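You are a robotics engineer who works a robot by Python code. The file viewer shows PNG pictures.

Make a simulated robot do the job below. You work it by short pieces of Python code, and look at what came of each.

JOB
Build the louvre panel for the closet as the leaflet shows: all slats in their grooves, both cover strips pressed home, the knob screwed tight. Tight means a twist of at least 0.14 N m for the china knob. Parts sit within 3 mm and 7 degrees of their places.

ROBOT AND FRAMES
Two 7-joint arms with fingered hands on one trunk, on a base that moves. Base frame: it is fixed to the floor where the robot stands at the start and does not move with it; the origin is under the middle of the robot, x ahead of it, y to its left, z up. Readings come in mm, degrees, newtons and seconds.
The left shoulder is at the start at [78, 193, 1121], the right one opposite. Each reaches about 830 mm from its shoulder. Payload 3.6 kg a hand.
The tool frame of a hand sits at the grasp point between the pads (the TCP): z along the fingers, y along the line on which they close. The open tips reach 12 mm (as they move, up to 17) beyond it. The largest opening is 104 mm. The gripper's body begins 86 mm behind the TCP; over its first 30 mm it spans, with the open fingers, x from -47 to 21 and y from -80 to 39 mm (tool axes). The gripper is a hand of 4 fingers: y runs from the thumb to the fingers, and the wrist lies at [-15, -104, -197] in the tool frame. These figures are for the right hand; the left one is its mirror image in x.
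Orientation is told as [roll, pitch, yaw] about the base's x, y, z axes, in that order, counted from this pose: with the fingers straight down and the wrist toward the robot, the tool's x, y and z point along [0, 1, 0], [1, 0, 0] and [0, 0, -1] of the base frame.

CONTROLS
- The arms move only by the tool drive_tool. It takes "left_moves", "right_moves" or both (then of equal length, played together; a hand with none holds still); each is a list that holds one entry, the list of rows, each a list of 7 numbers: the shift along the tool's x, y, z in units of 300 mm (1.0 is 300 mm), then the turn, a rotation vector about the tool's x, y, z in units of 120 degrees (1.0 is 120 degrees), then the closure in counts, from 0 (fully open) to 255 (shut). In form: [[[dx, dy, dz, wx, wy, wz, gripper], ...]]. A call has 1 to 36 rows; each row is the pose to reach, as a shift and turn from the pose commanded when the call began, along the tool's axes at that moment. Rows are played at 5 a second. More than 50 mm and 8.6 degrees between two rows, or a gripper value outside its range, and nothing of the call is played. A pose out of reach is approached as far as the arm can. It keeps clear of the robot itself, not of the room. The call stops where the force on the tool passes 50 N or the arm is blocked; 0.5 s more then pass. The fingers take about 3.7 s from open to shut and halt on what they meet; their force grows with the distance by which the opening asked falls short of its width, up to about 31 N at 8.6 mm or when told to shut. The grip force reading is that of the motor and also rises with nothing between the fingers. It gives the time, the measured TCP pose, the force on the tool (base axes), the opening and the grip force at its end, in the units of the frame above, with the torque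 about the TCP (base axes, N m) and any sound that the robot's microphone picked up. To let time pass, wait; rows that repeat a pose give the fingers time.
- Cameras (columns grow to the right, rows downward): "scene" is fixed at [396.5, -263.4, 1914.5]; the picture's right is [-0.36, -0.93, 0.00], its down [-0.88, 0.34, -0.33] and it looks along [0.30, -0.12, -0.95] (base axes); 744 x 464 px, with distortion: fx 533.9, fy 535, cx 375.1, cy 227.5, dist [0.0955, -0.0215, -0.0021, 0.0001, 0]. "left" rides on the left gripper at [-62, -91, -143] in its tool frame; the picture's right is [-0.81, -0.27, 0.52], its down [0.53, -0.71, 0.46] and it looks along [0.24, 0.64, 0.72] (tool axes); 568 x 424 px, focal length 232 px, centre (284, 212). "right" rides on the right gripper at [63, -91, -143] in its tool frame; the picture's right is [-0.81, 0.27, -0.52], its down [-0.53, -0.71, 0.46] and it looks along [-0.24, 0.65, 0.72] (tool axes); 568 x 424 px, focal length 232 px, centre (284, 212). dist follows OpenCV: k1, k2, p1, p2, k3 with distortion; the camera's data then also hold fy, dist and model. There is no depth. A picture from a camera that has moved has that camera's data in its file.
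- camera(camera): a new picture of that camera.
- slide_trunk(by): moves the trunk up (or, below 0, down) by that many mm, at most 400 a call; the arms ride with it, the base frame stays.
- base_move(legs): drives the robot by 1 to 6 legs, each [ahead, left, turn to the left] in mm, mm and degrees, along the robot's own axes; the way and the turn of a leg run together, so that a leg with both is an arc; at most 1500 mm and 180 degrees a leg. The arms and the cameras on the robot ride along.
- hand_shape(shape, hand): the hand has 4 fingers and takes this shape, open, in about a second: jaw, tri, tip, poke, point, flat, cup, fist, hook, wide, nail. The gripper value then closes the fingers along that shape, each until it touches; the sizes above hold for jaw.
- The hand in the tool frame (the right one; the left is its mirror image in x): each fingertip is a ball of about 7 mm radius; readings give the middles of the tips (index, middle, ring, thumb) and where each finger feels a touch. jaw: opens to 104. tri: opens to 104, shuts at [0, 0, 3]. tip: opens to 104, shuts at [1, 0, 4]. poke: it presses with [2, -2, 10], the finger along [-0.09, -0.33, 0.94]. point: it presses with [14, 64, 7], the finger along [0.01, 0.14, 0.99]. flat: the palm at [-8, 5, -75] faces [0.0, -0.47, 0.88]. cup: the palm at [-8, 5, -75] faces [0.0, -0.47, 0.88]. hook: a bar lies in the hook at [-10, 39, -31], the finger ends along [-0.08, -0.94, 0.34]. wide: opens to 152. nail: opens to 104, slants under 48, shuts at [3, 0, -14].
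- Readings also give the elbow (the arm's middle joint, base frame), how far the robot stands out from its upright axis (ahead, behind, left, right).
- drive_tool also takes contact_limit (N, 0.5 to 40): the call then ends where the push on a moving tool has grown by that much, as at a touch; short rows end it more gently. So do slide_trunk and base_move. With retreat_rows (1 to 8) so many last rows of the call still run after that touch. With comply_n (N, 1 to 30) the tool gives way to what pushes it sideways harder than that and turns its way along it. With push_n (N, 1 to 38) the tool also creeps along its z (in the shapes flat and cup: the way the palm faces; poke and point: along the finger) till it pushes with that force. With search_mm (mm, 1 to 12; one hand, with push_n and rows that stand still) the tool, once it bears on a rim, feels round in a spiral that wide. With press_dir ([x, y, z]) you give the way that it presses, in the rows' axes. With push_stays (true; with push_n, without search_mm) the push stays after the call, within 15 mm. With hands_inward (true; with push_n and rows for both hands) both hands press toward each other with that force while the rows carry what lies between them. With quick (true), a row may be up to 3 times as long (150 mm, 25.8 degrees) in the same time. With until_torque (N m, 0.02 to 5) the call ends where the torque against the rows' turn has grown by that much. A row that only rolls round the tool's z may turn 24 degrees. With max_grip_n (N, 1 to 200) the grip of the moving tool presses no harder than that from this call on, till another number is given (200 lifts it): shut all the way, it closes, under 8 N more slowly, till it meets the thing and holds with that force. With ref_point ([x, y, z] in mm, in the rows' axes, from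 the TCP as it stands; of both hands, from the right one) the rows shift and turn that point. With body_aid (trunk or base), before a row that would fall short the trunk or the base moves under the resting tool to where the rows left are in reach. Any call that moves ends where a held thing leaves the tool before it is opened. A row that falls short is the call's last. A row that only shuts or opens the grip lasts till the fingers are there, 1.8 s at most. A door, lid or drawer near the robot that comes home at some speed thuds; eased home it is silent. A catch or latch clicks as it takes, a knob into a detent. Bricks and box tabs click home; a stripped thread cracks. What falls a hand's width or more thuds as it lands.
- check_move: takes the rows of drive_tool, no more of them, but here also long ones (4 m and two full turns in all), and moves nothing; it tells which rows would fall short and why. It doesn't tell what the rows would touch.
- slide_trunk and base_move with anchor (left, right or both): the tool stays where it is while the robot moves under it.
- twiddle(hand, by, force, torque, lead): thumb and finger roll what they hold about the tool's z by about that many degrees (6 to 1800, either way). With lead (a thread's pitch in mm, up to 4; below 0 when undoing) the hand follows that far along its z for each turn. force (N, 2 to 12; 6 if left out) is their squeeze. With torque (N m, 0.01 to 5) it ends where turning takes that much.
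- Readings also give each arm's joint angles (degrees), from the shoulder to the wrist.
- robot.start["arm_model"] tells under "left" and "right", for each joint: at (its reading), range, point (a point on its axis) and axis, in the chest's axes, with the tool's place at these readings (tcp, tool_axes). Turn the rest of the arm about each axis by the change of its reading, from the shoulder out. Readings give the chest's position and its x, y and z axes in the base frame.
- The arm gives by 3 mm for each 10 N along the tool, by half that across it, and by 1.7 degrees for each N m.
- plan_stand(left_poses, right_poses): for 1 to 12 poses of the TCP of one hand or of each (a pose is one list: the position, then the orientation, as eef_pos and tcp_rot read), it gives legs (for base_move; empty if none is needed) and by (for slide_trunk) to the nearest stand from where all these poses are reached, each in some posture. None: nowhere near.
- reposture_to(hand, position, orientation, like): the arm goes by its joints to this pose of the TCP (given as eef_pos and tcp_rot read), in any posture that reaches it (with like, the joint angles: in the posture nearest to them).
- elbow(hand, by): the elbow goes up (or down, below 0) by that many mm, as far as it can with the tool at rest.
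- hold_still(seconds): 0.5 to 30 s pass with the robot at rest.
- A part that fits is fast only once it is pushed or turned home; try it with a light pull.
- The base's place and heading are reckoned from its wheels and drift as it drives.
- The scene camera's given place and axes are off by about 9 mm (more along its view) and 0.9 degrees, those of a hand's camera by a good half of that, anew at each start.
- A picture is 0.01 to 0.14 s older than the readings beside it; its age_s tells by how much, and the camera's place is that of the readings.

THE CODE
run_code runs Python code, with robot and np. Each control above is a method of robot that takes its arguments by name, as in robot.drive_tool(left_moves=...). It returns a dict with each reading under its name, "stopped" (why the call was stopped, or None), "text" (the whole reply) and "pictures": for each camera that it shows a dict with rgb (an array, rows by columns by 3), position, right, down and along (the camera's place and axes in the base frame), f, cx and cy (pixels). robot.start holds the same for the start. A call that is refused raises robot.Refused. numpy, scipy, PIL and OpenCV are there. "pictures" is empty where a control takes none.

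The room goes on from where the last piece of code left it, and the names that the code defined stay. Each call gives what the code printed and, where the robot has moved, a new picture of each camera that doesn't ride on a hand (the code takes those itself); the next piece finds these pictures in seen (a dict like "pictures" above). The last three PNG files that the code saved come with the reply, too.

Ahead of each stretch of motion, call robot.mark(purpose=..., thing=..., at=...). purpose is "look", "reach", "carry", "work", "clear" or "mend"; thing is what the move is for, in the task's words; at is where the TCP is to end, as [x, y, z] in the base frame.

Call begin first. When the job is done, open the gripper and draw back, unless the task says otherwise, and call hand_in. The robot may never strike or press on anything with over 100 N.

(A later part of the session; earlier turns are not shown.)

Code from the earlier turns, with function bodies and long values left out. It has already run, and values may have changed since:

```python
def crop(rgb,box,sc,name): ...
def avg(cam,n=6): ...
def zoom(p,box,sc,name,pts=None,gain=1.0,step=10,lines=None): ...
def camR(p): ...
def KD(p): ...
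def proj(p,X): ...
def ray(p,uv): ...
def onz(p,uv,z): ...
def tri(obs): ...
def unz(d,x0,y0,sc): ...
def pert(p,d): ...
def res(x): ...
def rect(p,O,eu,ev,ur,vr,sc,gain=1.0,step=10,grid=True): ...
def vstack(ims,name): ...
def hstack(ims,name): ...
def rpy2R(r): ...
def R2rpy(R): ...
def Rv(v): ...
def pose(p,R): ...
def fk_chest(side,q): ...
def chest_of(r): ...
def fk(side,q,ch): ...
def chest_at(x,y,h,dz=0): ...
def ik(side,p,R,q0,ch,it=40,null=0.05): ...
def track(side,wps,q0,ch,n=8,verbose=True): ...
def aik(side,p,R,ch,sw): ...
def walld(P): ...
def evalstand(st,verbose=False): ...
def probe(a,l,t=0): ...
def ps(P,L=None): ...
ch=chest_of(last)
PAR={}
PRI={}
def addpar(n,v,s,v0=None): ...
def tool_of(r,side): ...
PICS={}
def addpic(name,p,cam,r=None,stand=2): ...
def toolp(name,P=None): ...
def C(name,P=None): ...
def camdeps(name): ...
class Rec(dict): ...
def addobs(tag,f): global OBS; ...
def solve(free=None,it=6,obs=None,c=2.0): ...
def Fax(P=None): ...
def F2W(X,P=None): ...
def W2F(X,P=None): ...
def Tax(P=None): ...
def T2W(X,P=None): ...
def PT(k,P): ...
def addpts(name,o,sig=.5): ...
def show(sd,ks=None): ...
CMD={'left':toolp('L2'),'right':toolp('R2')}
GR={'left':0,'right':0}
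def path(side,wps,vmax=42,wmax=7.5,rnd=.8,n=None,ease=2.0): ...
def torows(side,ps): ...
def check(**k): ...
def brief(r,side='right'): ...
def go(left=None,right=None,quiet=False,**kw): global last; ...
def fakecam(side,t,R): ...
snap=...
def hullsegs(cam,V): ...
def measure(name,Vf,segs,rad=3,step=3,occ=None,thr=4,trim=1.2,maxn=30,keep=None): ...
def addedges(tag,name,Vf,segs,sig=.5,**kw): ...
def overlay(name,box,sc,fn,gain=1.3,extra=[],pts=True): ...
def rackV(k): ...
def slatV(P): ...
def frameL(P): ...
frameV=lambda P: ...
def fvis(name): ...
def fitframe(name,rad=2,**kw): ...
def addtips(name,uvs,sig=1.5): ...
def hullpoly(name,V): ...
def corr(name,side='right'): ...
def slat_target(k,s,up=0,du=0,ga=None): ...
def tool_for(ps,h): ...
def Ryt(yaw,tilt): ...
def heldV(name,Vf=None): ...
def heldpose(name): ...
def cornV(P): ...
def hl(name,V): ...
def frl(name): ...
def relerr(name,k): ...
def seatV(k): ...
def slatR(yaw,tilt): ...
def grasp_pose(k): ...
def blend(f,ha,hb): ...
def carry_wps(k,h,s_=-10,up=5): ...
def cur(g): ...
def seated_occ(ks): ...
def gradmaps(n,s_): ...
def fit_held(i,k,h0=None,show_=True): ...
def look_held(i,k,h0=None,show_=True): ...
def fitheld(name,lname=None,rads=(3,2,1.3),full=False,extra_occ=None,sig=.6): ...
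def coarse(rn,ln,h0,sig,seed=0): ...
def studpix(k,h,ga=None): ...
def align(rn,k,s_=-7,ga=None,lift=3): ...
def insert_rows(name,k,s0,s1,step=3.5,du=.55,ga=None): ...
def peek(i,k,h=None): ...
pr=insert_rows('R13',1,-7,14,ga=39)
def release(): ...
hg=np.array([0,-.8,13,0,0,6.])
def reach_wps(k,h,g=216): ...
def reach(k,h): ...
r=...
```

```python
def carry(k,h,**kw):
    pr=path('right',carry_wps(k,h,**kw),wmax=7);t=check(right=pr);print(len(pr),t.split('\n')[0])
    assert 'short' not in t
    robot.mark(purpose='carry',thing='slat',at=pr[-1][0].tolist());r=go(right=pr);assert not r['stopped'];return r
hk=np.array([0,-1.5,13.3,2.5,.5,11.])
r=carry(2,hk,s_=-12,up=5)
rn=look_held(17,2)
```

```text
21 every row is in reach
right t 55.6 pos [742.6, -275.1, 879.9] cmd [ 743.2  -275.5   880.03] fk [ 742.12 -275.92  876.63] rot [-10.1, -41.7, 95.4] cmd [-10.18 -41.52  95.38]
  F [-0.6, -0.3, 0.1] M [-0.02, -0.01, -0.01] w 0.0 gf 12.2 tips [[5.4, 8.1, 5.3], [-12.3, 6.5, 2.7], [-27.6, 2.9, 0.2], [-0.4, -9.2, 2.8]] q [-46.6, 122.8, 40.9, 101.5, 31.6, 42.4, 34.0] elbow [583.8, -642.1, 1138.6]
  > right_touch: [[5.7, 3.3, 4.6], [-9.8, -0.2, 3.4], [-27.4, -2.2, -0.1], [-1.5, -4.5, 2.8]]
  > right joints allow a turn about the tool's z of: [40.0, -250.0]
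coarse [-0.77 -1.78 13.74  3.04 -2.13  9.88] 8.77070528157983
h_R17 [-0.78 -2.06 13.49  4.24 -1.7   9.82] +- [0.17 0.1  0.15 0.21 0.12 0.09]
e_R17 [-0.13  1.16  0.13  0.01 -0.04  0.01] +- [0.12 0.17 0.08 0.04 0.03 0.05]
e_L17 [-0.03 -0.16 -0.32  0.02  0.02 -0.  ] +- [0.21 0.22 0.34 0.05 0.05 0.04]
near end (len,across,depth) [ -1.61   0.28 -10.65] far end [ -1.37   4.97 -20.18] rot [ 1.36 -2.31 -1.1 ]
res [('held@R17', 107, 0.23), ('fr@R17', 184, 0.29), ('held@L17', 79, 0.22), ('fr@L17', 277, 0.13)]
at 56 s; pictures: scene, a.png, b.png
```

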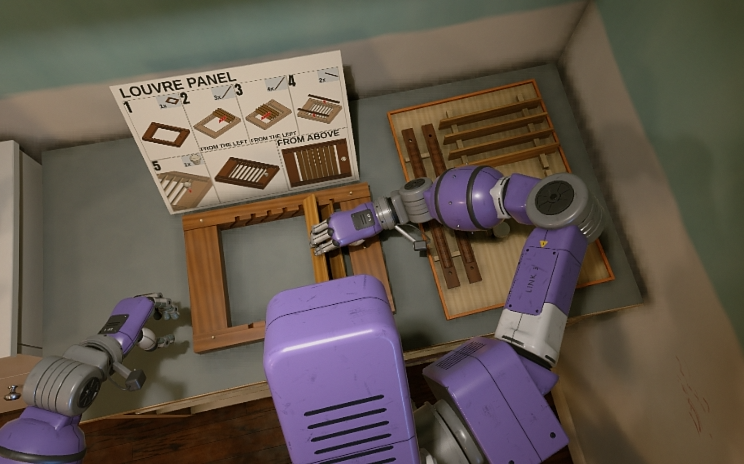

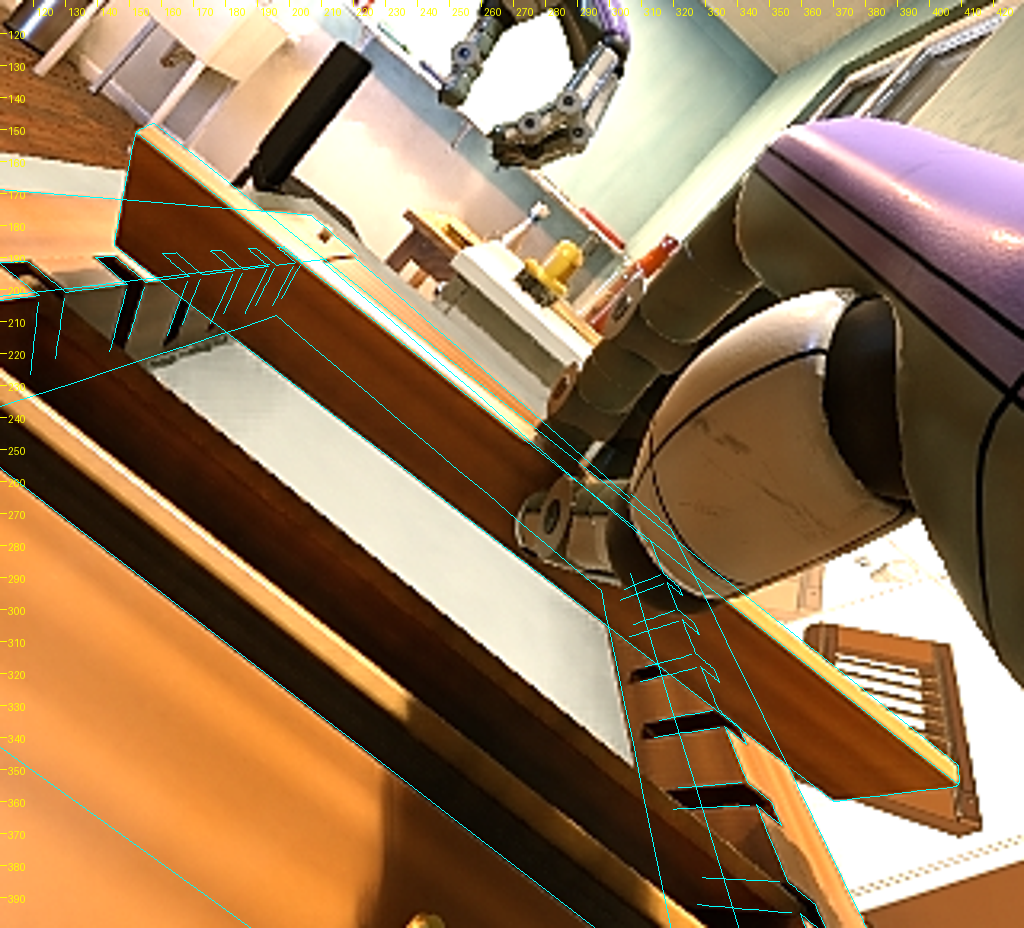

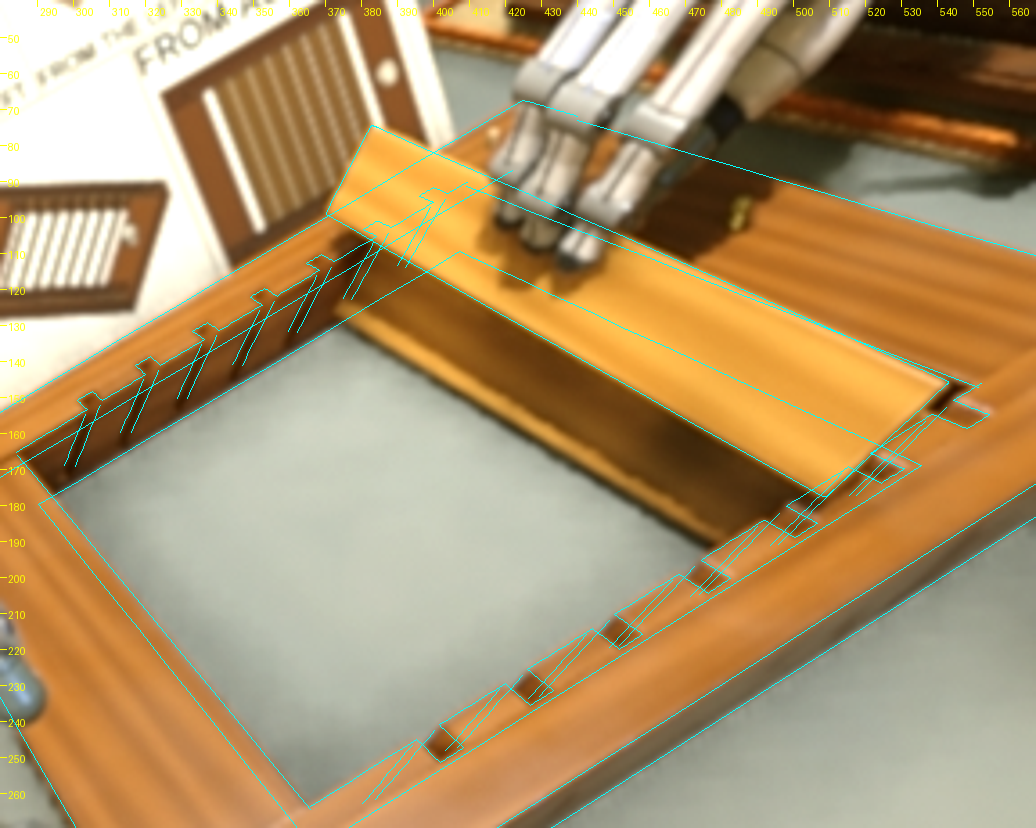

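```python
def insert(rn,k,i,s0=-11):
    h=PAR['h_'+rn];pr=insert_rows(rn,k,s0,min(14.5,h[2]-.5),ga=39.3,step=4)
    robot.mark(purpose='carry',thing='slat',at=pr[-1][0].tolist())
    r=go(right=pr,contact_limit=3);peek(i,k,h)
    fitheld('R%d'%i,'L%d'%i,rads=(2.5,1.5),extra_occ=seated_occ(range(k)));print(PAR['h_R%d'%i]);return r,relerr('R%d'%i,k)
r,e=insert('R17',2,18)
```

```text
right t 57.4 pos [747.0, -260.4, 855.4] cmd [ 745.6  -260.32  856.4 ] fk [ 745.7  -260.86  852.05] rot [-7.2, -42.6, 93.8] cmd [ -7.15 -42.77  93.97]
  F [-0.4, 0.3, -1.0] M [-0.02, 0.0, -0.02] w 0.0 gf 12.1 tips [[5.4, 8.1, 5.3], [-12.3, 6.5, 2.7], [-27.1, 3.3, 0.8], [-1.2, -9.1, 2.7]] q [-52.7, 127.1, 43.2, 96.8, 34.7, 44.4, 32.2] elbow [601.8, -625.3, 1123.5]
  > right_touch: [[5.8, 2.3, 3.4], [-10.1, 0.9, 2.3], [-25.7, -1.9, -0.1], [-1.9, -4.6, 2.7]]
  > right joints allow a turn about the tool's z of: [40.0, -250.0]
[-0.96 -1.86 13.7   3.59 -1.67  9.6 ]
near end (len,across,depth) [-0.67 -1.35 13.56] far end [-0.67 -0.77 13.49] rot [ 0.34 -0.02 -0.14]
at 57 s; pictures: scene, a.png, b.png
```

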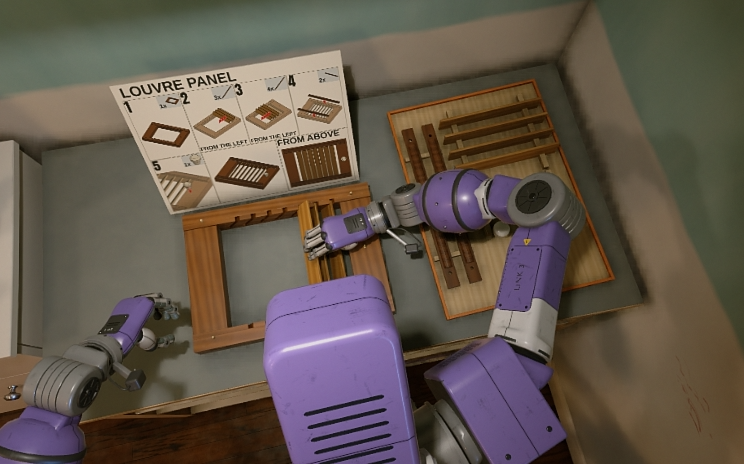

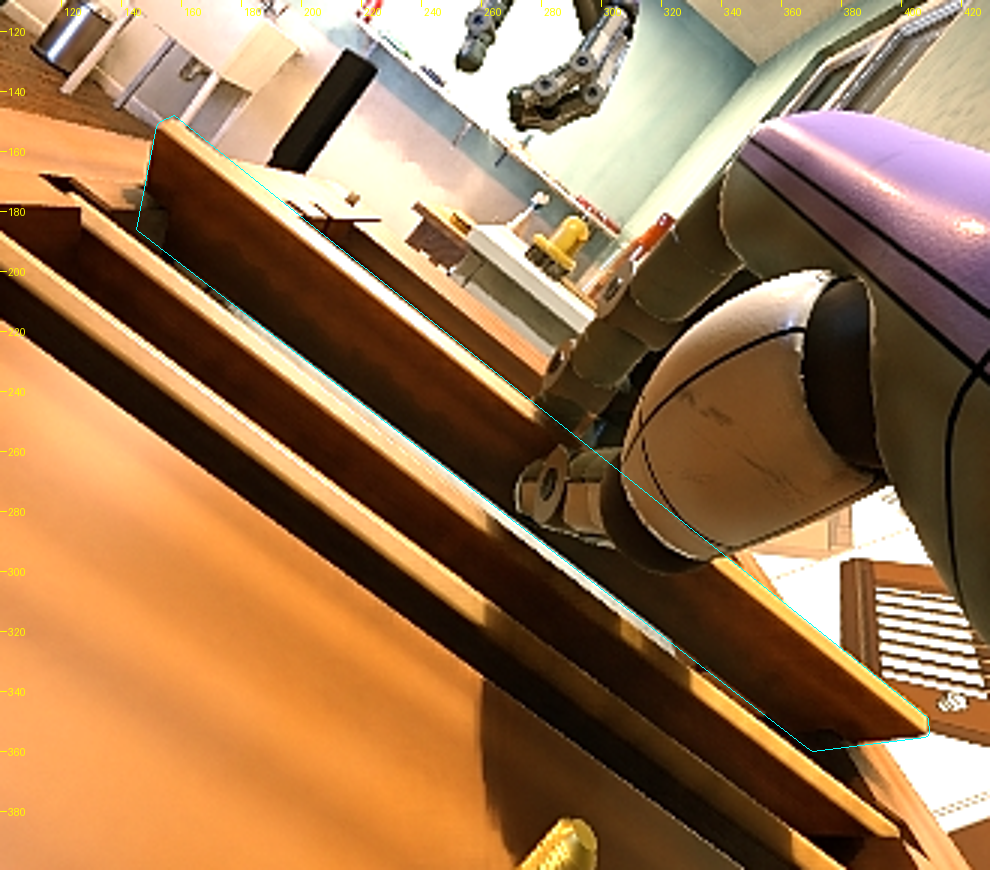

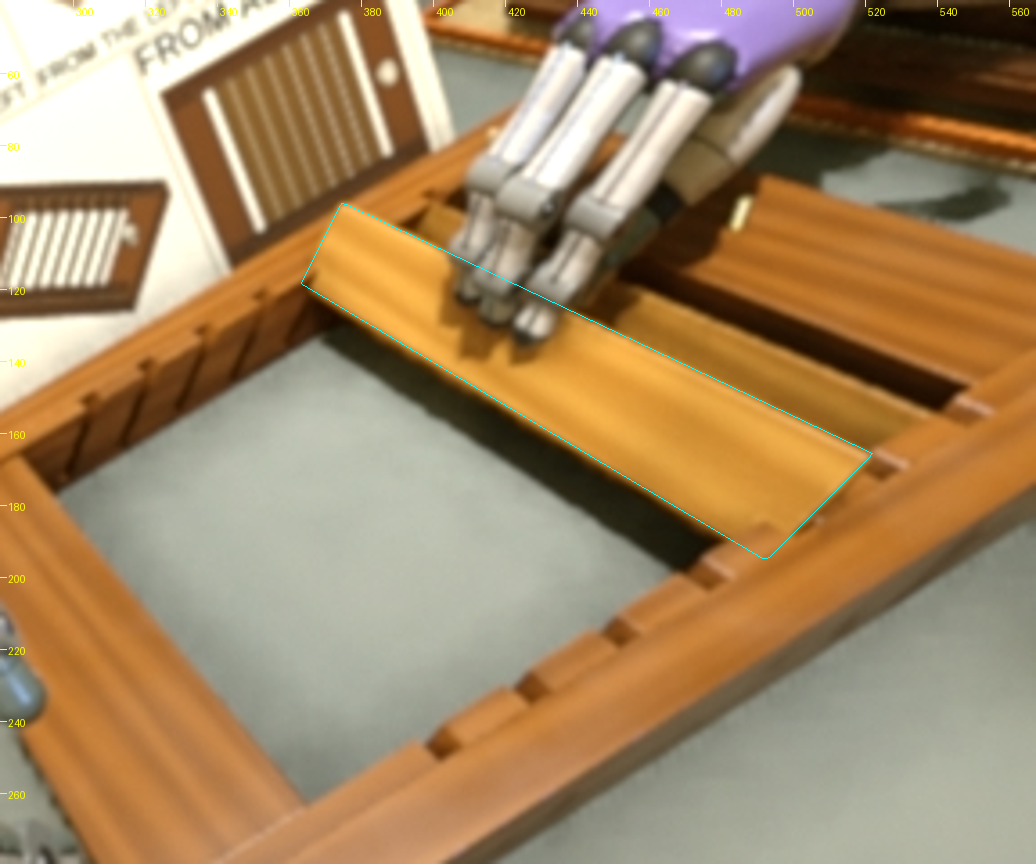

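```python
r=release();peek(19,2)
hk=np.array([-.5,-1.8,13.5,3.6,-1.,9.8]);OFFI=np.array([.6,.6,-.3])
def cyc(k):
    pg,Rg_=grasp_pose(k);pi_,Ri=tool_for(slat_target(k,13),hk)
    mid=((pg+pi_)/2*[1,1,0]+[0,0,905],blend(.5,hg,hk),222)
    return [mid,(pg+[0,0,50],Rg_,222),(pg,Rg_,222),(pg+[0,0,60],Rg_,222),mid,(pi_+[0,-20,45],Ri,222),(pi_,Ri,222)]
print(check(right=cyc(3)+cyc(4)))
print(check(right=cyc(5)+cyc(6)))
for k in (3,6):
    for nm,(p,R) in (('g',grasp_pose(k)),('i',tool_for(slat_target(k,13),hk))):
        Q,M,El,d=aik('right',p,R,ch,[50,70,90,110,130])
        print(k,nm,El[:,2].round());print(np.round(Q[1]).astype(int).tolist());print(np.round(Q[3]).astype(int).tolist())
```

```text
right t 59.2 pos [745.6, -261.2, 863.4] cmd [ 744.93 -261.47  863.49] fk [ 744.77 -261.89  859.96] rot [-7.2, -42.7, 93.9] cmd [ -7.15 -42.77  93.97]
  F [0.5, -0.1, -0.1] M [0.0, 0.01, 0.02] w 14.5 gf 0.1 tips [[5.8, 13.2, 3.7], [-11.3, 13.1, 3.5], [-26.4, 13.8, 0.0], [-0.4, -14.9, 2.6]] q [-51.1, 126.4, 42.7, 98.0, 34.3, 43.9, 33.1] elbow [598.8, -626.1, 1129.9]
  > right joints allow a turn about the tool's z of: [40.0, -250.0]
every row is in reach
right fingertips at the last pose, as now bent (base frame): [[751.0, -179.0, 861.0], [768.0, -180.0, 863.0], [784.0, -182.0, 868.0], [758.0, -201.0, 844.0]]
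every row is in reach
right fingertips at the last pose, as now bent (base frame): [[762.0, -112.0, 861.0], [779.0, -113.0, 863.0], [795.0, -115.0, 868.0], [770.0, -133.0, 844.0]]
3 g [ 960. 1015. 1076. 1138. 1192.]
[[33, 57, 24, 86, -123, 72, 174], [23, 69, 18, 86, -112, 60, -179], [6, 82, 19, 86, -101, 46, -174], [-144, 85, 154, 86, -88, 32, -172], [-169, 72, 163, 86, -67, 18, -180]]
[[-147, 123, -156, 86, -123, 72, 174], [-157, 111, -162, 86, -112, 60, -179], [-174, 98, -161, 86, -101, 46, -174], [36, 95, -26, 86, -88, 32, -172], [11, 108, -17, 86, -67, 18, -180]]
3 i [ 899.  955. 1018. 1081. 1137.]
[[55, 39, -27, 97, -65, 55, 104], [67, 50, -50, 97, -44, 43, 92], [89, 56, -81, 97, -15, 35, 70], [114, 54, -116, 97, 20, 36, 44], [131, 45, -143, 97, 48, 45, 24]]
[[-125, 141, 153, 97, -65, 55, 104], [-113, 130, 130, 97, -44, 43, 92], [-91, 124, 99, 97, -15, 35, 70], [-66, 126, 64, 97, 20, 36, 44], [-49, 135, 37, 97, 48, 45, 24]]
6 g [1025. 1049. 1077. 1105. 1129.]
[[82, 56, -20, 43, -119, 61, 160], [90, 61, -45, 43, -102, 54, 163], [103, 65, -76, 43, -83, 46, 164], [119, 64, -110, 43, -62, 39, 161], [132, 60, -139, 43, -37, 33, 152]]
[[-98, 124, 160, 43, -119, 61, 160], [-90, 119, 135, 43, -102, 54, 163], [-77, 115, 104, 43, -83, 46, 164], [-61, 116, 70, 43, -62, 39, 161], [-48, 120, 41, 43, -37, 33, 152]]
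6 i [ 907.  959. 1019. 1078. 1131.]
[[67, 30, -43, 90, -69, 45, 107], [81, 38, -65, 90, -45, 32, 94], [98, 41, -91, 90, -7, 26, 67], [115, 38, -117, 90, 34, 29, 36], [128, 29, -139, 90, 62, 40, 19]]
[[-113, 150, 137, 90, -69, 45, 107], [-99, 142, 115, 90, -45, 32, 94], [-82, 139, 89, 90, -7, 26, 67], [-65, 142, 63, 90, 34, 29, 36], [-52, 151, 41, 90, 62, 40, 19]]
at 59 s; pictures: scene, a.png, b.png
```

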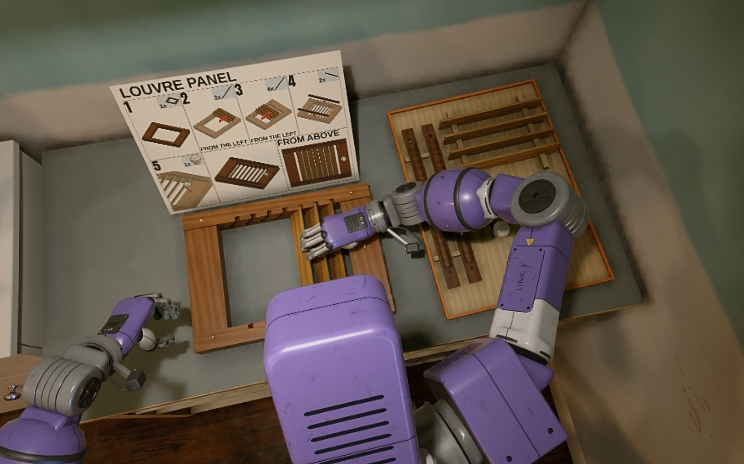

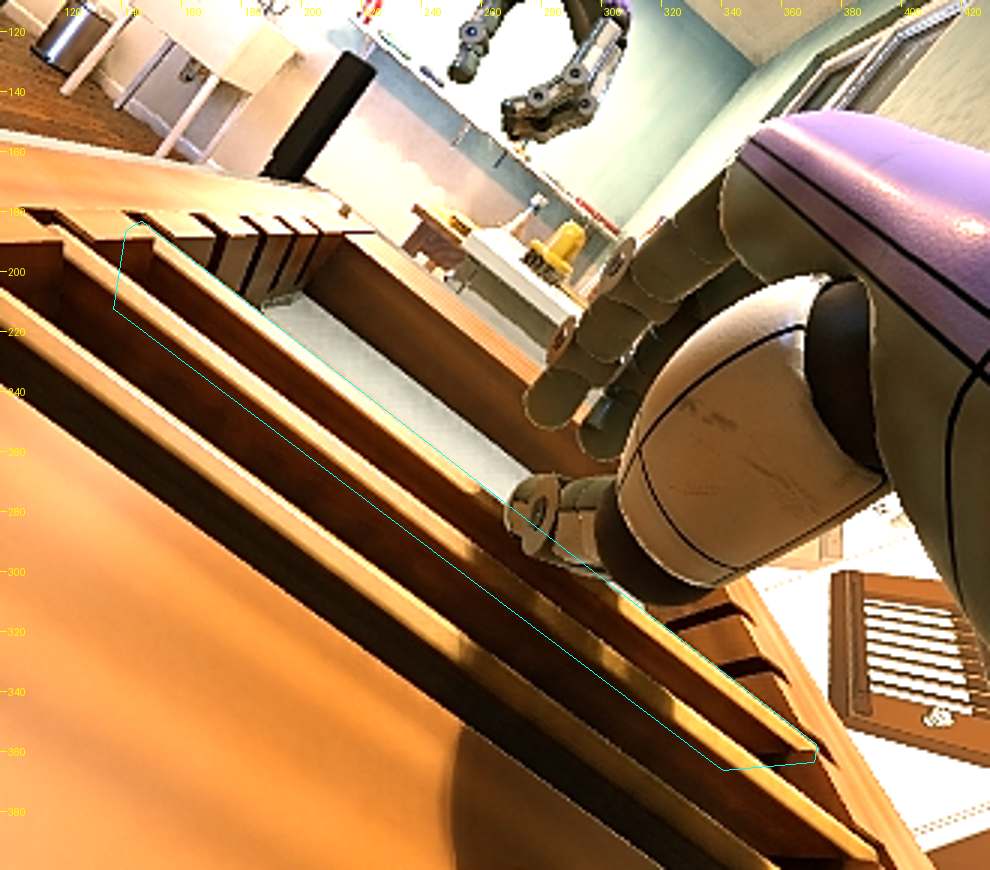

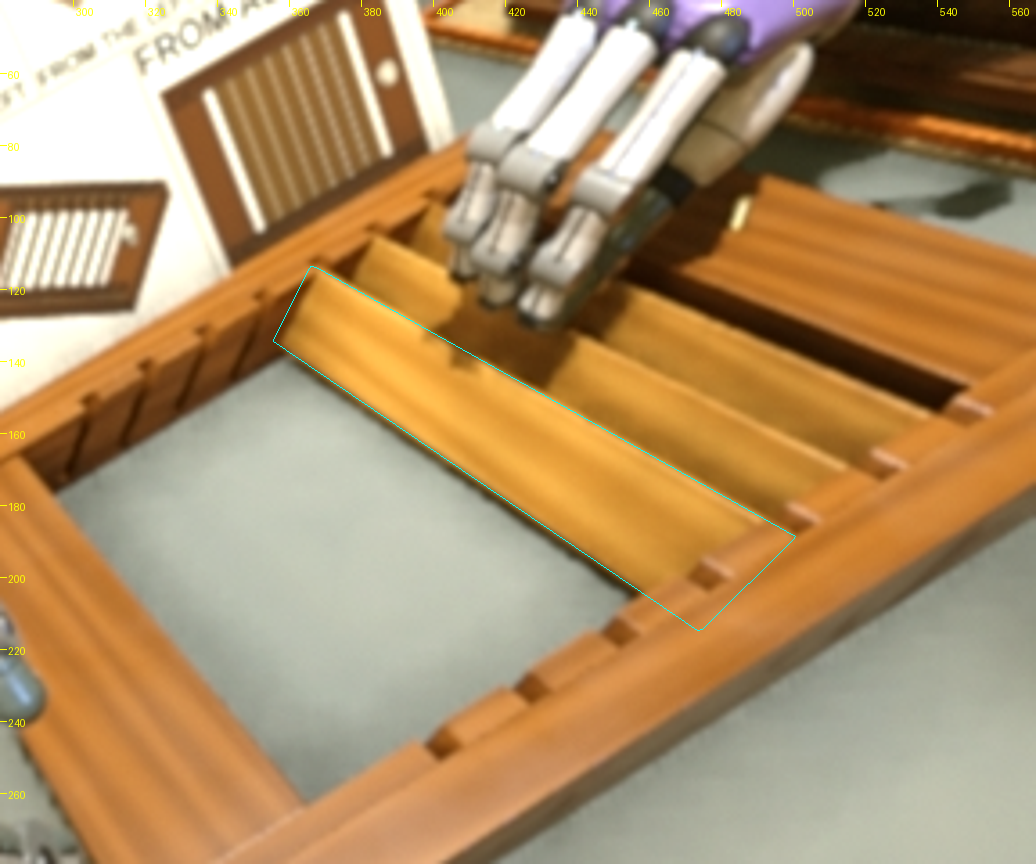

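```python
hg=np.array([0,-1.1,13,0,0,7.])
def fetch(k,i):
    r=reach(k,hk)
    assert np.linalg.norm(r['right_contact_force'])<3
    r=go(right=[cur(255)]*2,max_grip_n=12)
    assert r['right_finger_force']>8 and 'right_touch' in r
    r=carry(k,hk,s_=-12,up=3)
    return look_held(i,k)
rn=fetch(3,20)
```

```text
20 every row is in reach
right t 63.6 pos [811.7, -730.1, 838.7] cmd [ 810.59 -730.1   839.62] fk [ 810.2  -730.73  836.02] rot [-0.2, -0.1, 0.2] cmd [0.   0.   0.02]
  F [0.1, 0.3, 1.0] M [-0.01, -0.01, 0.03] w 16.4 gf 0.0 tips [[5.9, 14.3, 4.2], [-10.5, 13.6, 4.4], [-27.2, 14.6, -0.3], [-0.3, -16.2, 3.1]] q [-5.1, 125.2, -25.0, 85.2, 38.9, 12.1, 92.5] elbow [522.2, -662.9, 1242.5]
  > right joints allow a turn about the tool's z of: [150.0, -70.0]
right t 64.9 pos [811.8, -730.0, 838.6] cmd [ 810.59 -730.1   839.62] fk [ 810.82 -730.12  836.36] rot [-0.2, -0.1, 0.3] cmd [0.   0.   0.02]
  F [1.1, 0.2, -0.5] M [0.01, -0.03, 0.03] w 3.4 gf 12.1 tips [[6.4, 7.4, 4.3], [-11.0, 6.2, 2.5], [-28.2, 2.1, 1.3], [0.4, -10.0, 1.9]] q [-5.1, 125.2, -24.9, 85.2, 38.9, 12.1, 92.5] elbow [522.2, -662.9, 1242.5]
  > left_mean force: [-0.15, 0.16, 0.02]
  > right_mean force: [-0.02, -0.07, 0.14]
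  > right_touch: [[5.6, 2.1, 3.9], [-10.1, -0.4, 3.1], [-26.9, -1.5, 0.7], [-0.4, -5.1, 2.0]]
  > right joints allow a turn about the tool's z of: [150.0, -70.0]
21 every row is in reach
right t 69.6 pos [748.4, -241.3, 878.2] cmd [ 747.98 -242.29  878.8 ] fk [ 747.27 -242.81  875.81] rot [-7.9, -42.9, 93.8] cmd [ -7.89 -42.93  94.  ]
  F [0.2, 0.0, -0.5] M [0.0, -0.01, 0.01] w 1.3 gf 11.7 tips [[6.4, 7.4, 4.3], [-11.4, 5.6, 3.0], [-27.9, 1.0, 0.3], [-0.3, -9.5, 3.8]] q [-51.8, 126.3, 47.3, 100.1, 33.3, 39.6, 35.1] elbow [599.8, -624.8, 1127.2]
  > right_touch: [[6.2, 3.0, 4.4], [-9.6, -0.2, 5.1], [-27.0, -2.5, -0.1], [-1.0, -4.6, 2.4]]
  > right joints allow a turn about the tool's z of: [30.0, -250.0]
coarse [-0.77 -2.88 11.55 -1.62 -1.93 10.61] 8.62780691218535
h_R20 [-1.22 -2.15 12.67  0.65 -1.22 10.3 ] +- [0.17 0.1  0.15 0.21 0.12 0.08]
e_R20 [-0.8   0.81  0.56  0.01 -0.04  0.  ] +- [0.11 0.11 0.08 0.05 0.03 0.04]
e_L20 [-0.15 -0.13 -0.17  0.    0.02  0.  ] +- [0.21 0.22 0.34 0.05 0.05 0.04]
near end (len,across,depth) [  0.01   4.55 -14.81] far end [  0.03   1.72 -14.99] rot [-2.87 -0.06  0.68]
res [('held@R20', 104, 0.41), ('fr@R20', 206, 0.23), ('held@L20', 78, 0.17), ('fr@L20', 256, 0.13)]
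at 70 s; pictures: scene, a.png, b.png
```

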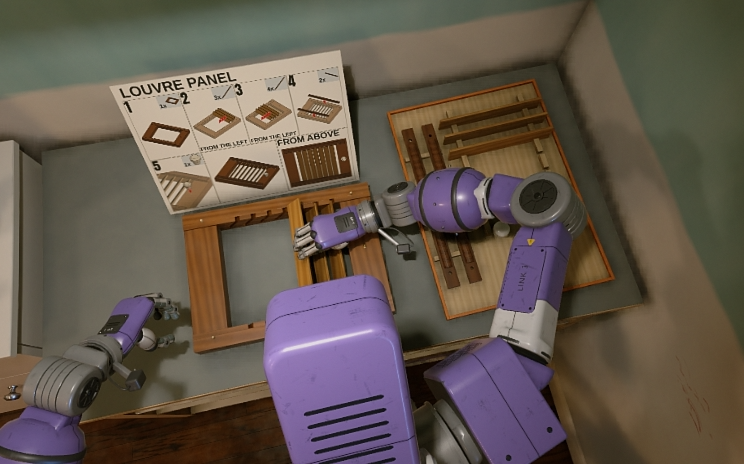

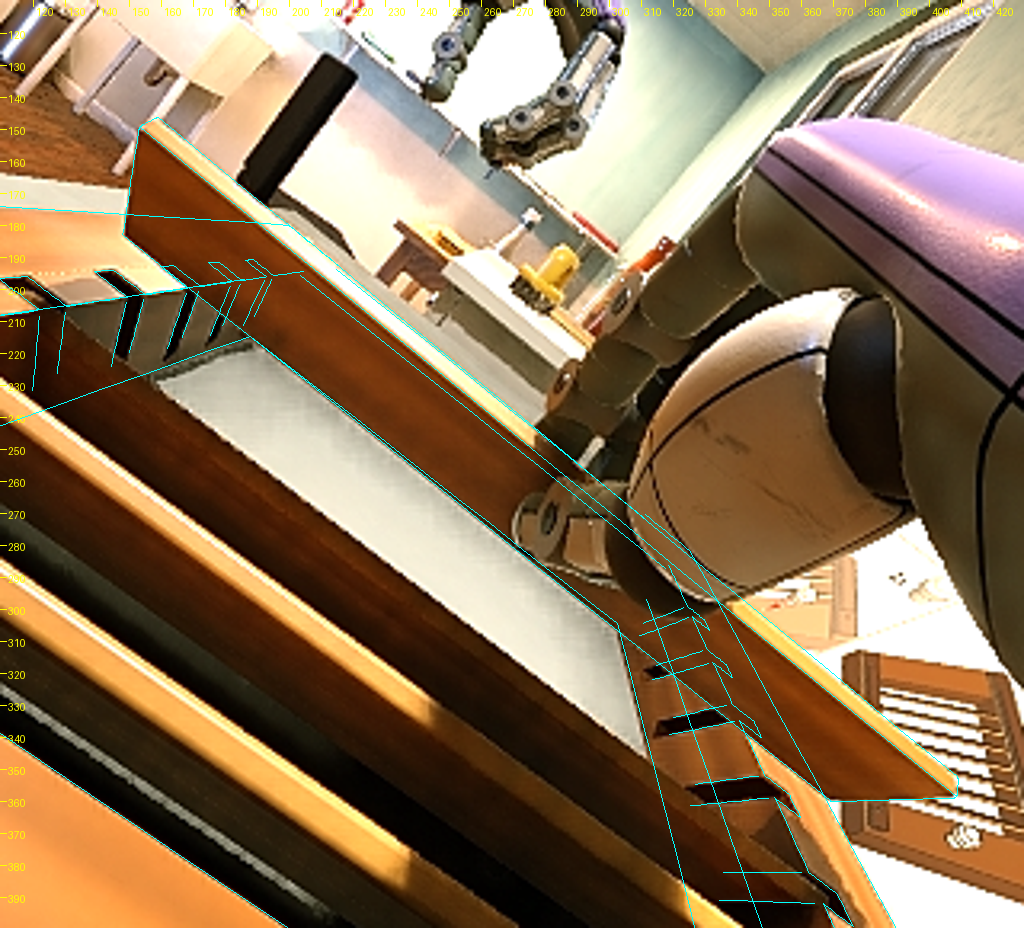

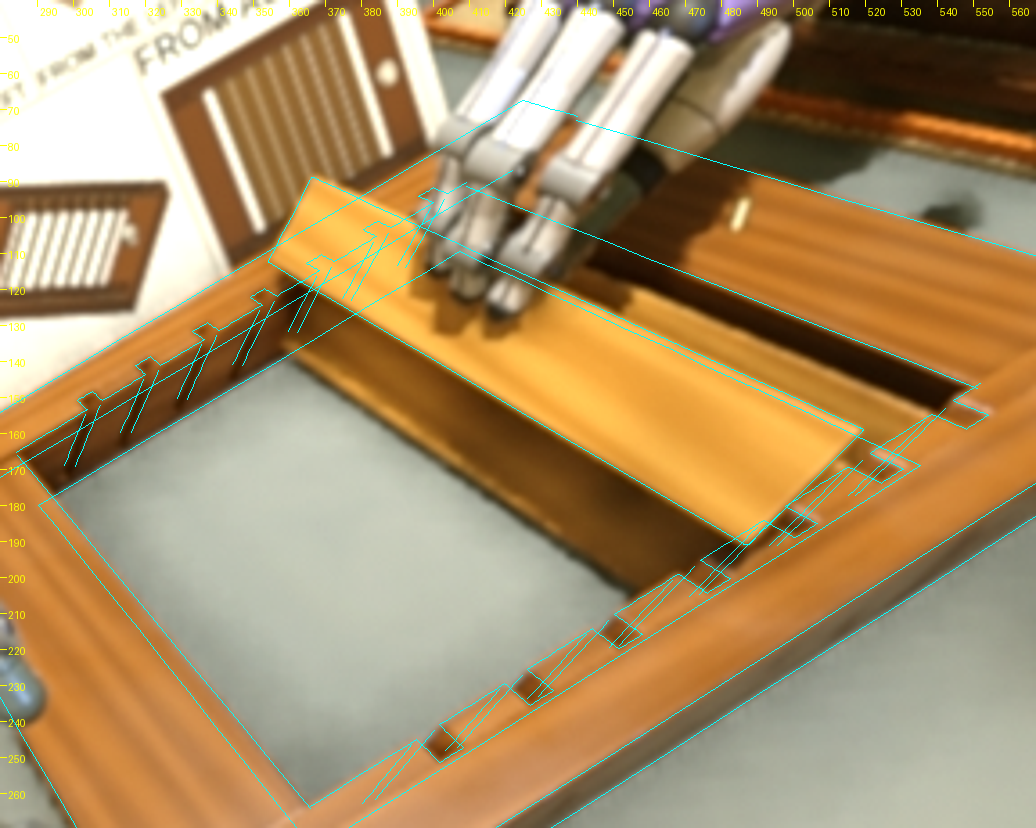

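```python
def place(rn,k,i):
    r,e=insert(rn,k,i);e=np.array(e)
    if not r['stopped'] and e[:,2].min()>9.5 and abs(e[:,1]).max()<2.2:
        r=release();peek(i+1,k);return True
    print('NOT IN');return False
place('R20',3,21)
```

```text
right t 71.5 pos [751.1, -227.1, 858.5] cmd [ 750.64 -226.48  857.29] fk [ 749.53 -226.43  854.84] rot [-7.4, -39.3, 94.2] cmd [ -7.3  -39.37  94.17]
  F [0.6, -0.6, -1.0] M [0.01, 0.0, -0.01] w 1.3 gf 12.0 tips [[6.4, 7.4, 4.3], [-11.4, 5.6, 3.0], [-27.9, 1.0, 0.3], [-0.3, -9.5, 3.8]] q [-53.0, 130.7, 47.2, 98.1, 33.3, 36.7, 35.2] elbow [610.0, -605.8, 1123.1]
  > right_touch: [[6.6, 3.3, 4.5], [-10.4, 0.0, 3.5], [-26.8, -2.6, -0.2], [-0.9, -5.1, 3.3]]
  > right joints allow a turn about the tool's z of: [30.0, -260.0]
[-0.99 -2.06 12.83  0.71 -1.31 10.44]
near end (len,across,depth) [ 0.21 -0.89 11.56] far end [ 0.21 -0.3  11.32] rot [ 0.76 -0.06 -0.14]
right t 73.2 pos [750.7, -226.0, 863.1] cmd [ 749.93 -227.21  864.43] fk [ 748.55 -227.54  861.44] rot [-7.5, -39.2, 94.2] cmd [ -7.3  -39.37  94.17]
  F [0.4, -1.9, 0.3] M [0.01, 0.01, 0.03] w 11.6 gf 0.0 tips [[6.2, 12.6, 4.1], [-11.2, 14.0, 4.0], [-28.3, 13.6, 0.2], [-0.3, -13.3, 2.5]] q [-51.7, 130.1, 46.8, 99.2, 33.1, 36.2, 35.9] elbow [609.2, -610.0, 1130.8]
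  > right joints allow a turn about the tool's z of: [30.0, -260.0]
at 73 s; pictures: scene, a.png, b.png
```

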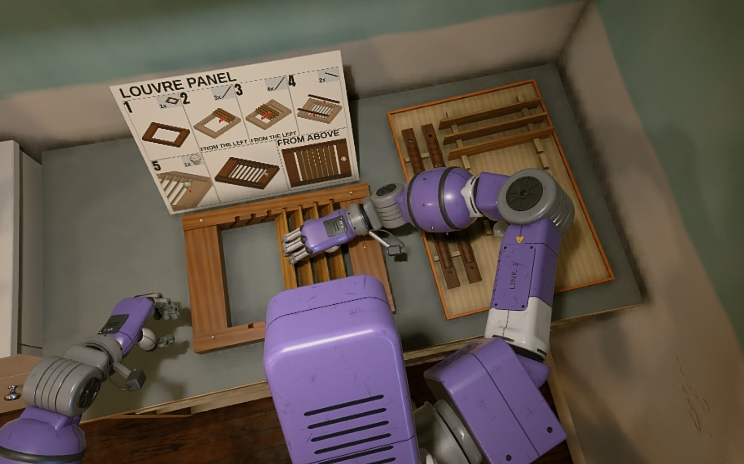

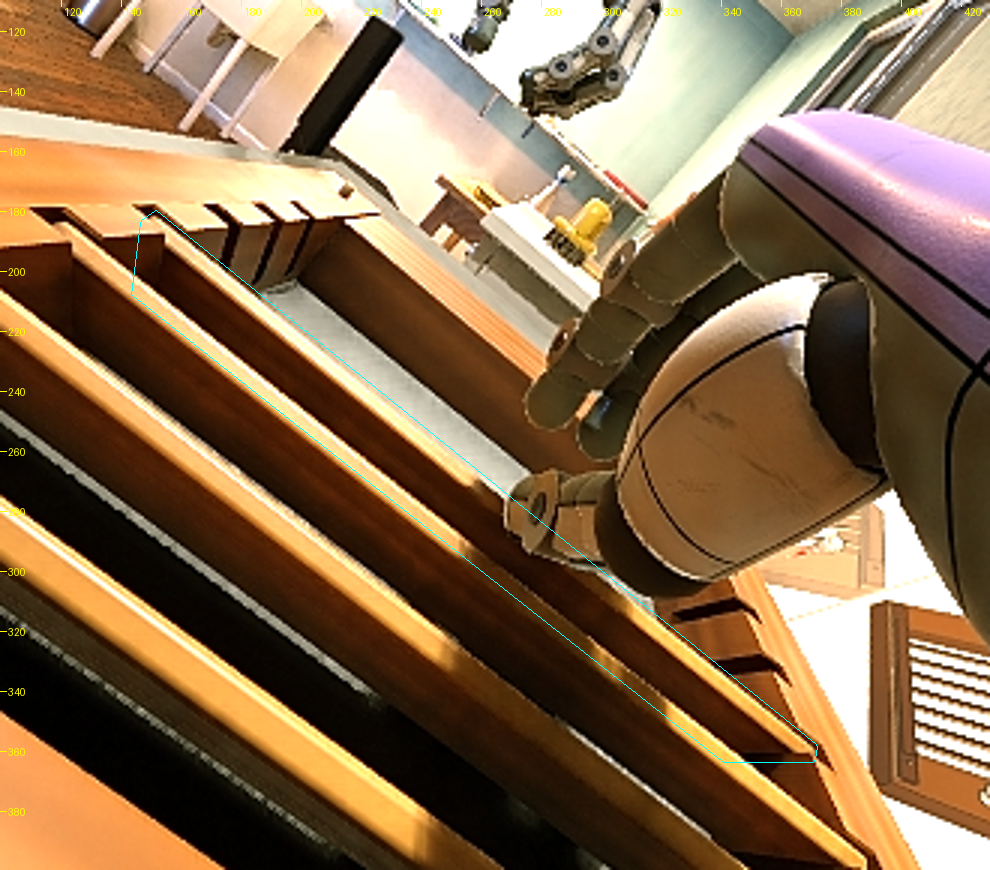

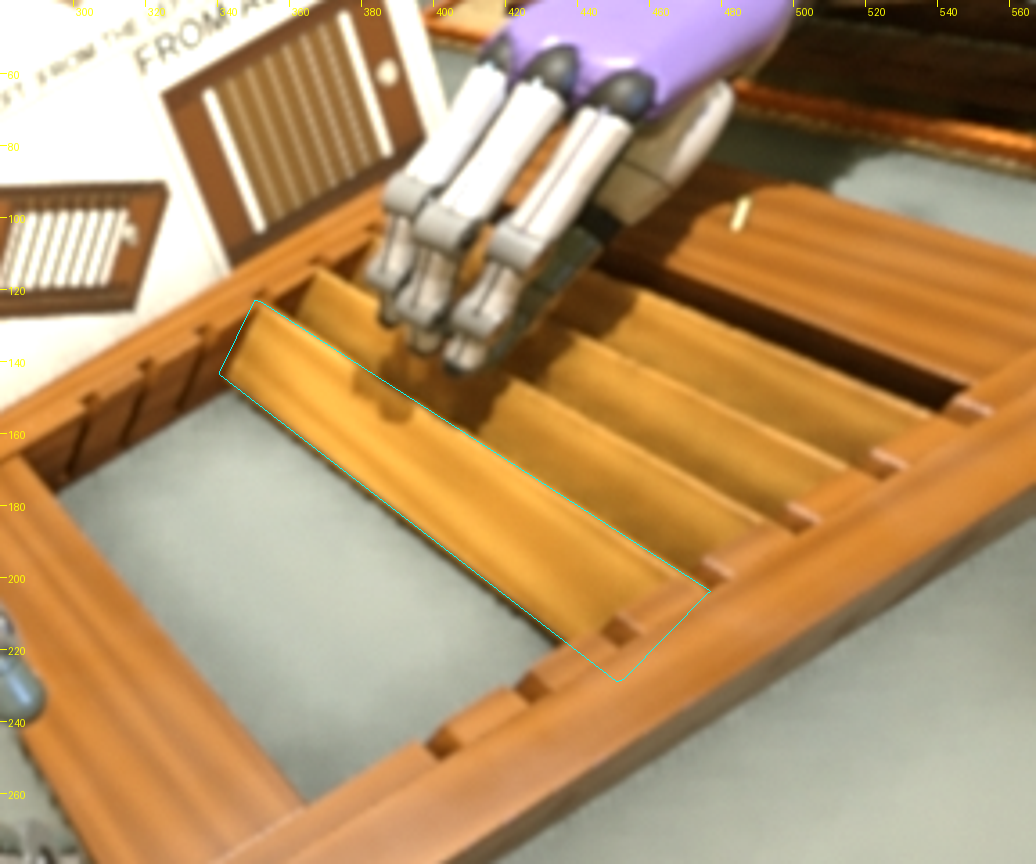

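```python
hk=np.array([-.8,-2,13.1,2.3,-1.3,10.1])
def carry_wps(k,h,s_=-10,up=5):
    p0,R0_=CMD['right'];ph,Rh=tool_for(slat_target(k,s_,up=up),h);ph=ph-OFFI
    w=[(p0+[0,0,16],R0_,255,.35),(p0+[0,0,60],R0_,255,.7)]
    pe=ph+Rh@[0,0,-22]+[0,0,3]
    for f,fx in ((.25,.32),(.5,.62),(.75,.86)):
        p=p0+(pe-p0)*[fx,f,0];p[2]=912;w.append((p,blend(f,hg,h)))
    return w+[(pe,Rh),(ph,Rh,255,.5)]
rn=fetch(4,23)
```

```text
20 every row is in reach
right t 77.5 pos [851.7, -733.9, 840.4] cmd [ 850.29 -734.96  839.62] fk [ 849.2  -736.1   837.76] rot [0.2, 0.0, 0.1] cmd [0.   0.   0.02]
  F [0.5, 0.4, 0.9] M [0.03, 0.0, 0.01] w 13.2 gf 0.1 tips [[6.5, 14.0, 4.4], [-11.2, 14.0, 4.0], [-28.3, 15.0, -0.6], [-0.4, -14.4, 3.7]] q [-17.1, 129.5, -19.9, 74.1, 41.1, 18.9, 98.3] elbow [560.6, -641.3, 1227.3]
  > right joints allow a turn about the tool's z of: [130.0, -50.0]
right t 78.8 pos [852.0, -734.0, 840.4] cmd [ 850.29 -734.96  839.62] fk [ 849.74 -735.5   838.01] rot [0.2, -0.1, 0.1] cmd [0.   0.   0.02]
  F [0.8, -0.3, 2.1] M [0.02, -0.02, 0.04] w 0.1 gf 11.7 tips [[7.5, 5.9, 4.9], [-10.4, 5.8, 3.1], [-28.8, 2.5, 1.3], [1.9, -9.9, 4.4]] q [-17.1, 129.5, -19.8, 74.1, 41.1, 18.9, 98.2] elbow [560.6, -641.3, 1227.3]
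  > left_mean force: [-0.08, 0.17, -0.18]
  > right_mean force: [0.25, -0.41, 0.76]
  > right_touch: [[8.3, 1.6, 5.4], [-10.8, 0.3, 2.9], [-27.8, -2.0, 0.2], [0.4, -5.3, 3.9]]
  > right joints allow a turn about the tool's z of: [130.0, -50.0]
21 every row is in reach
right t 83.4 pos [752.9, -208.4, 878.2] cmd [ 753.33 -208.08  878.79] fk [ 751.93 -208.46  875.83] rot [-7.6, -41.5, 93.9] cmd [ -7.57 -41.64  94.14]
  F [0.6, -0.4, 0.3] M [0.02, -0.01, -0.02] w 0.1 gf 11.9 tips [[7.3, 6.3, 5.6], [-9.5, 5.7, 3.1], [-28.0, 0.5, 1.5], [1.9, -9.9, 4.4]] q [-54.4, 130.4, 52.3, 99.3, 32.5, 34.5, 37.4] elbow [612.1, -610.1, 1120.0]
  > right_touch: [[7.4, 1.3, 6.1], [-9.3, -1.1, 2.8], [-25.8, -3.0, 1.0], [-0.1, -5.4, 4.8]]
  > right joints allow a turn about the tool's z of: [30.0, -260.0]
coarse [ 0.83 -2.09 14.12 -0.25 -1.3   9.49] 8.235128100928982
h_R23 [-0.15 -2.17 14.32 -0.22 -0.97  9.31] +- [0.16 0.1  0.15 0.21 0.12 0.08]
e_R23 [-0.85  0.94  0.72  0.13 -0.1   0.06] +- [0.11 0.15 0.08 0.04 0.03 0.05]
e_L23 [-0.26 -0.09 -0.15  0.    0.01 -0.  ] +- [0.21 0.22 0.35 0.05 0.05 0.05]
near end (len,across,depth) [  2.22   1.05 -14.12] far end [  2.25   4.1  -12.6 ] rot [-2.48  0.38 -0.73]
res [('held@R23', 107, 0.34), ('fr@R23', 203, 0.44), ('held@L23', 78, 0.19), ('fr@L23', 222, 0.15)]
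at 83 s; pictures: scene, a.png, b.png
```

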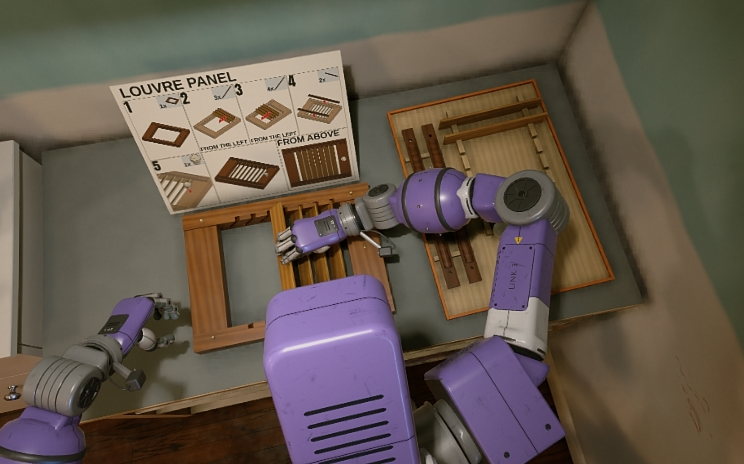

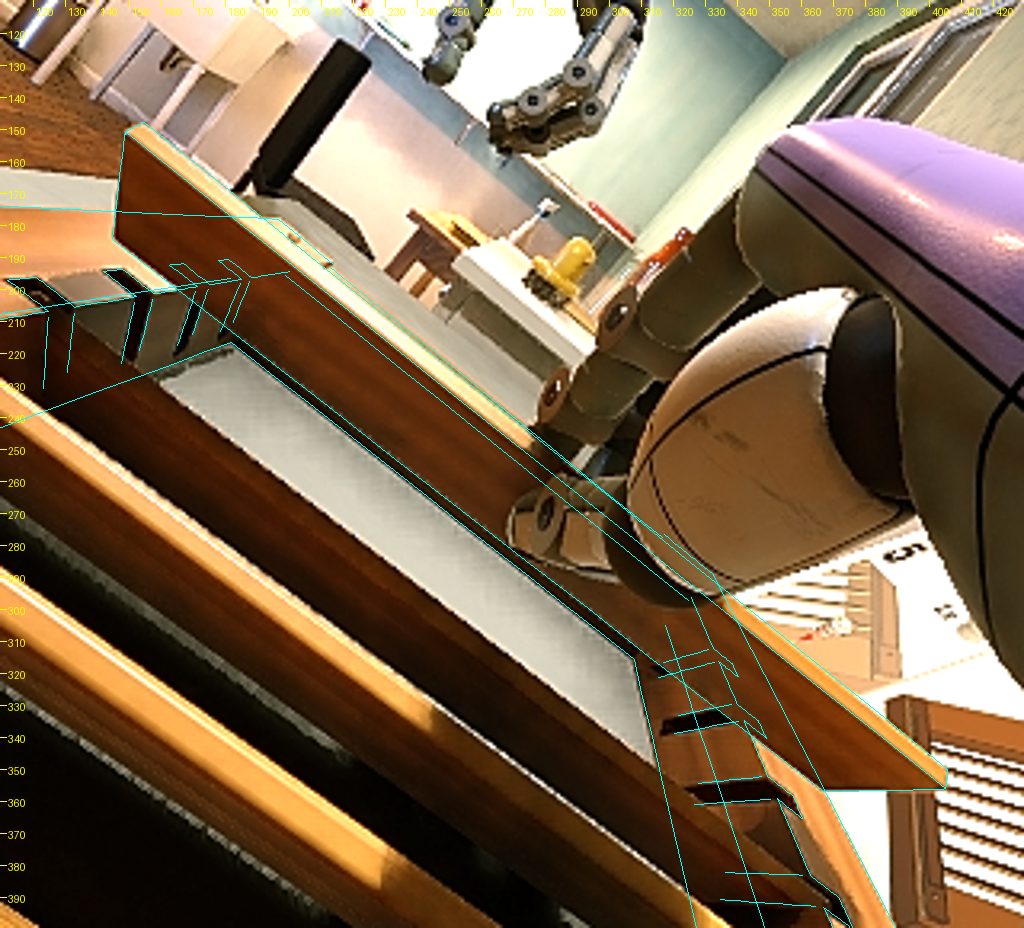

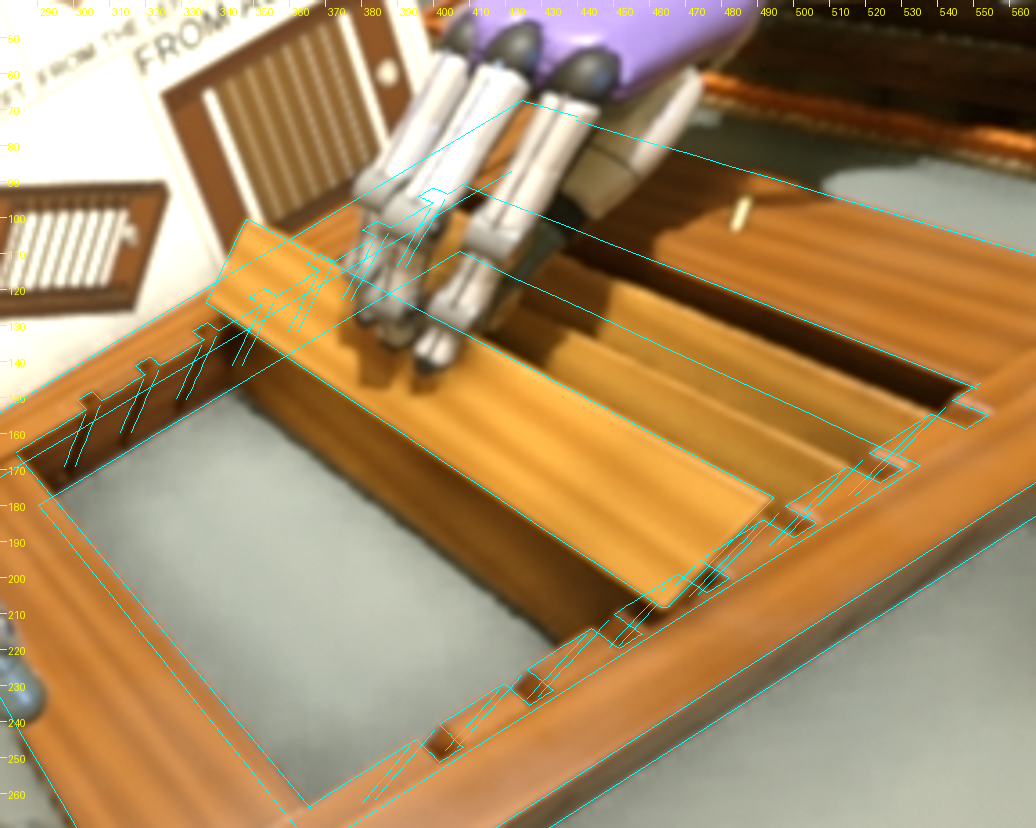

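```python
def fit_loose(i,k):
    PRI['e_R%d'%i][1][3:]=.2;PRI['e_R%d'%i][1][:3]=1.2
    return fit_held(i,k,PAR['h_R%d'%i],show_=False)
fit_loose(23,4)
place('R23',4,24)
```

```text
coarse [ 0.5  -2.12 14.24 -0.62 -1.25  9.32] 8.28796290228321
h_R23 [-0.28 -2.24 14.24 -0.25 -0.89  9.26] +- [0.18 0.11 0.16 0.21 0.14 0.09]
e_R23 [-1.04  0.99  0.66  0.27 -0.17 -0.02] +- [0.15 0.16 0.09 0.06 0.05 0.08]
e_L23 [-0.28 -0.1  -0.14  0.    0.01 -0.  ] +- [0.21 0.22 0.35 0.05 0.05 0.05]
near end (len,across,depth) [  2.26   1.01 -14.13] far end [  2.29   4.19 -12.61] rot [-2.65  0.38 -0.76]
res [('held@R23', 107, 0.33), ('fr@R23', 203, 0.33), ('held@L23', 78, 0.2), ('fr@L23', 221, 0.15)]
right t 85.5 pos [758.1, -191.7, 857.5] cmd [ 758.06 -192.15  857.56] fk [ 757.57 -192.8   855.17] rot [-6.4, -38.5, 92.8] cmd [ -6.38 -38.41  92.55]
  F [-0.6, 0.5, 0.3] M [0.01, 0.02, 0.01] w 0.1 gf 12.2 tips [[7.3, 6.3, 5.6], [-9.5, 5.7, 3.1], [-28.0, 0.5, 1.5], [1.9, -9.9, 4.4]] q [-55.9, 134.5, 52.4, 96.8, 33.4, 31.5, 37.6] elbow [623.9, -589.2, 1115.9]
  > right_touch: [[7.9, 1.8, 5.1], [-8.3, -1.1, 2.5], [-26.3, -2.8, 0.5], [0.0, -5.0, 3.2]]
  > right joints allow a turn about the tool's z of: [20.0, -80.0]
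[ 0.09 -2.37 13.74 -0.6  -1.19  9.52]
near end (len,across,depth) [-0.61 -0.34 12.86] far end [-0.61 -0.43 13.34] rot [0.39 0.12 0.02]
right t 87.4 pos [757.4, -192.4, 864.1] cmd [ 757.42 -192.75  864.71] fk [ 756.57 -193.91  862.22] rot [-6.4, -38.5, 92.7] cmd [ -6.38 -38.41  92.55]
  F [0.8, -1.1, -0.3] M [0.0, -0.03, 0.01] w 10.8 gf 0.0 tips [[7.3, 14.1, 3.6], [-11.0, 14.0, 4.2], [-27.1, 15.2, 0.1], [0.9, -14.3, 3.0]] q [-54.7, 133.9, 52.1, 97.9, 33.3, 31.1, 38.2] elbow [623.1, -589.8, 1120.6]
  > right joints allow a turn about the tool's z of: [20.0, -80.0]
at 87 s; pictures: scene, a.png, b.png
```

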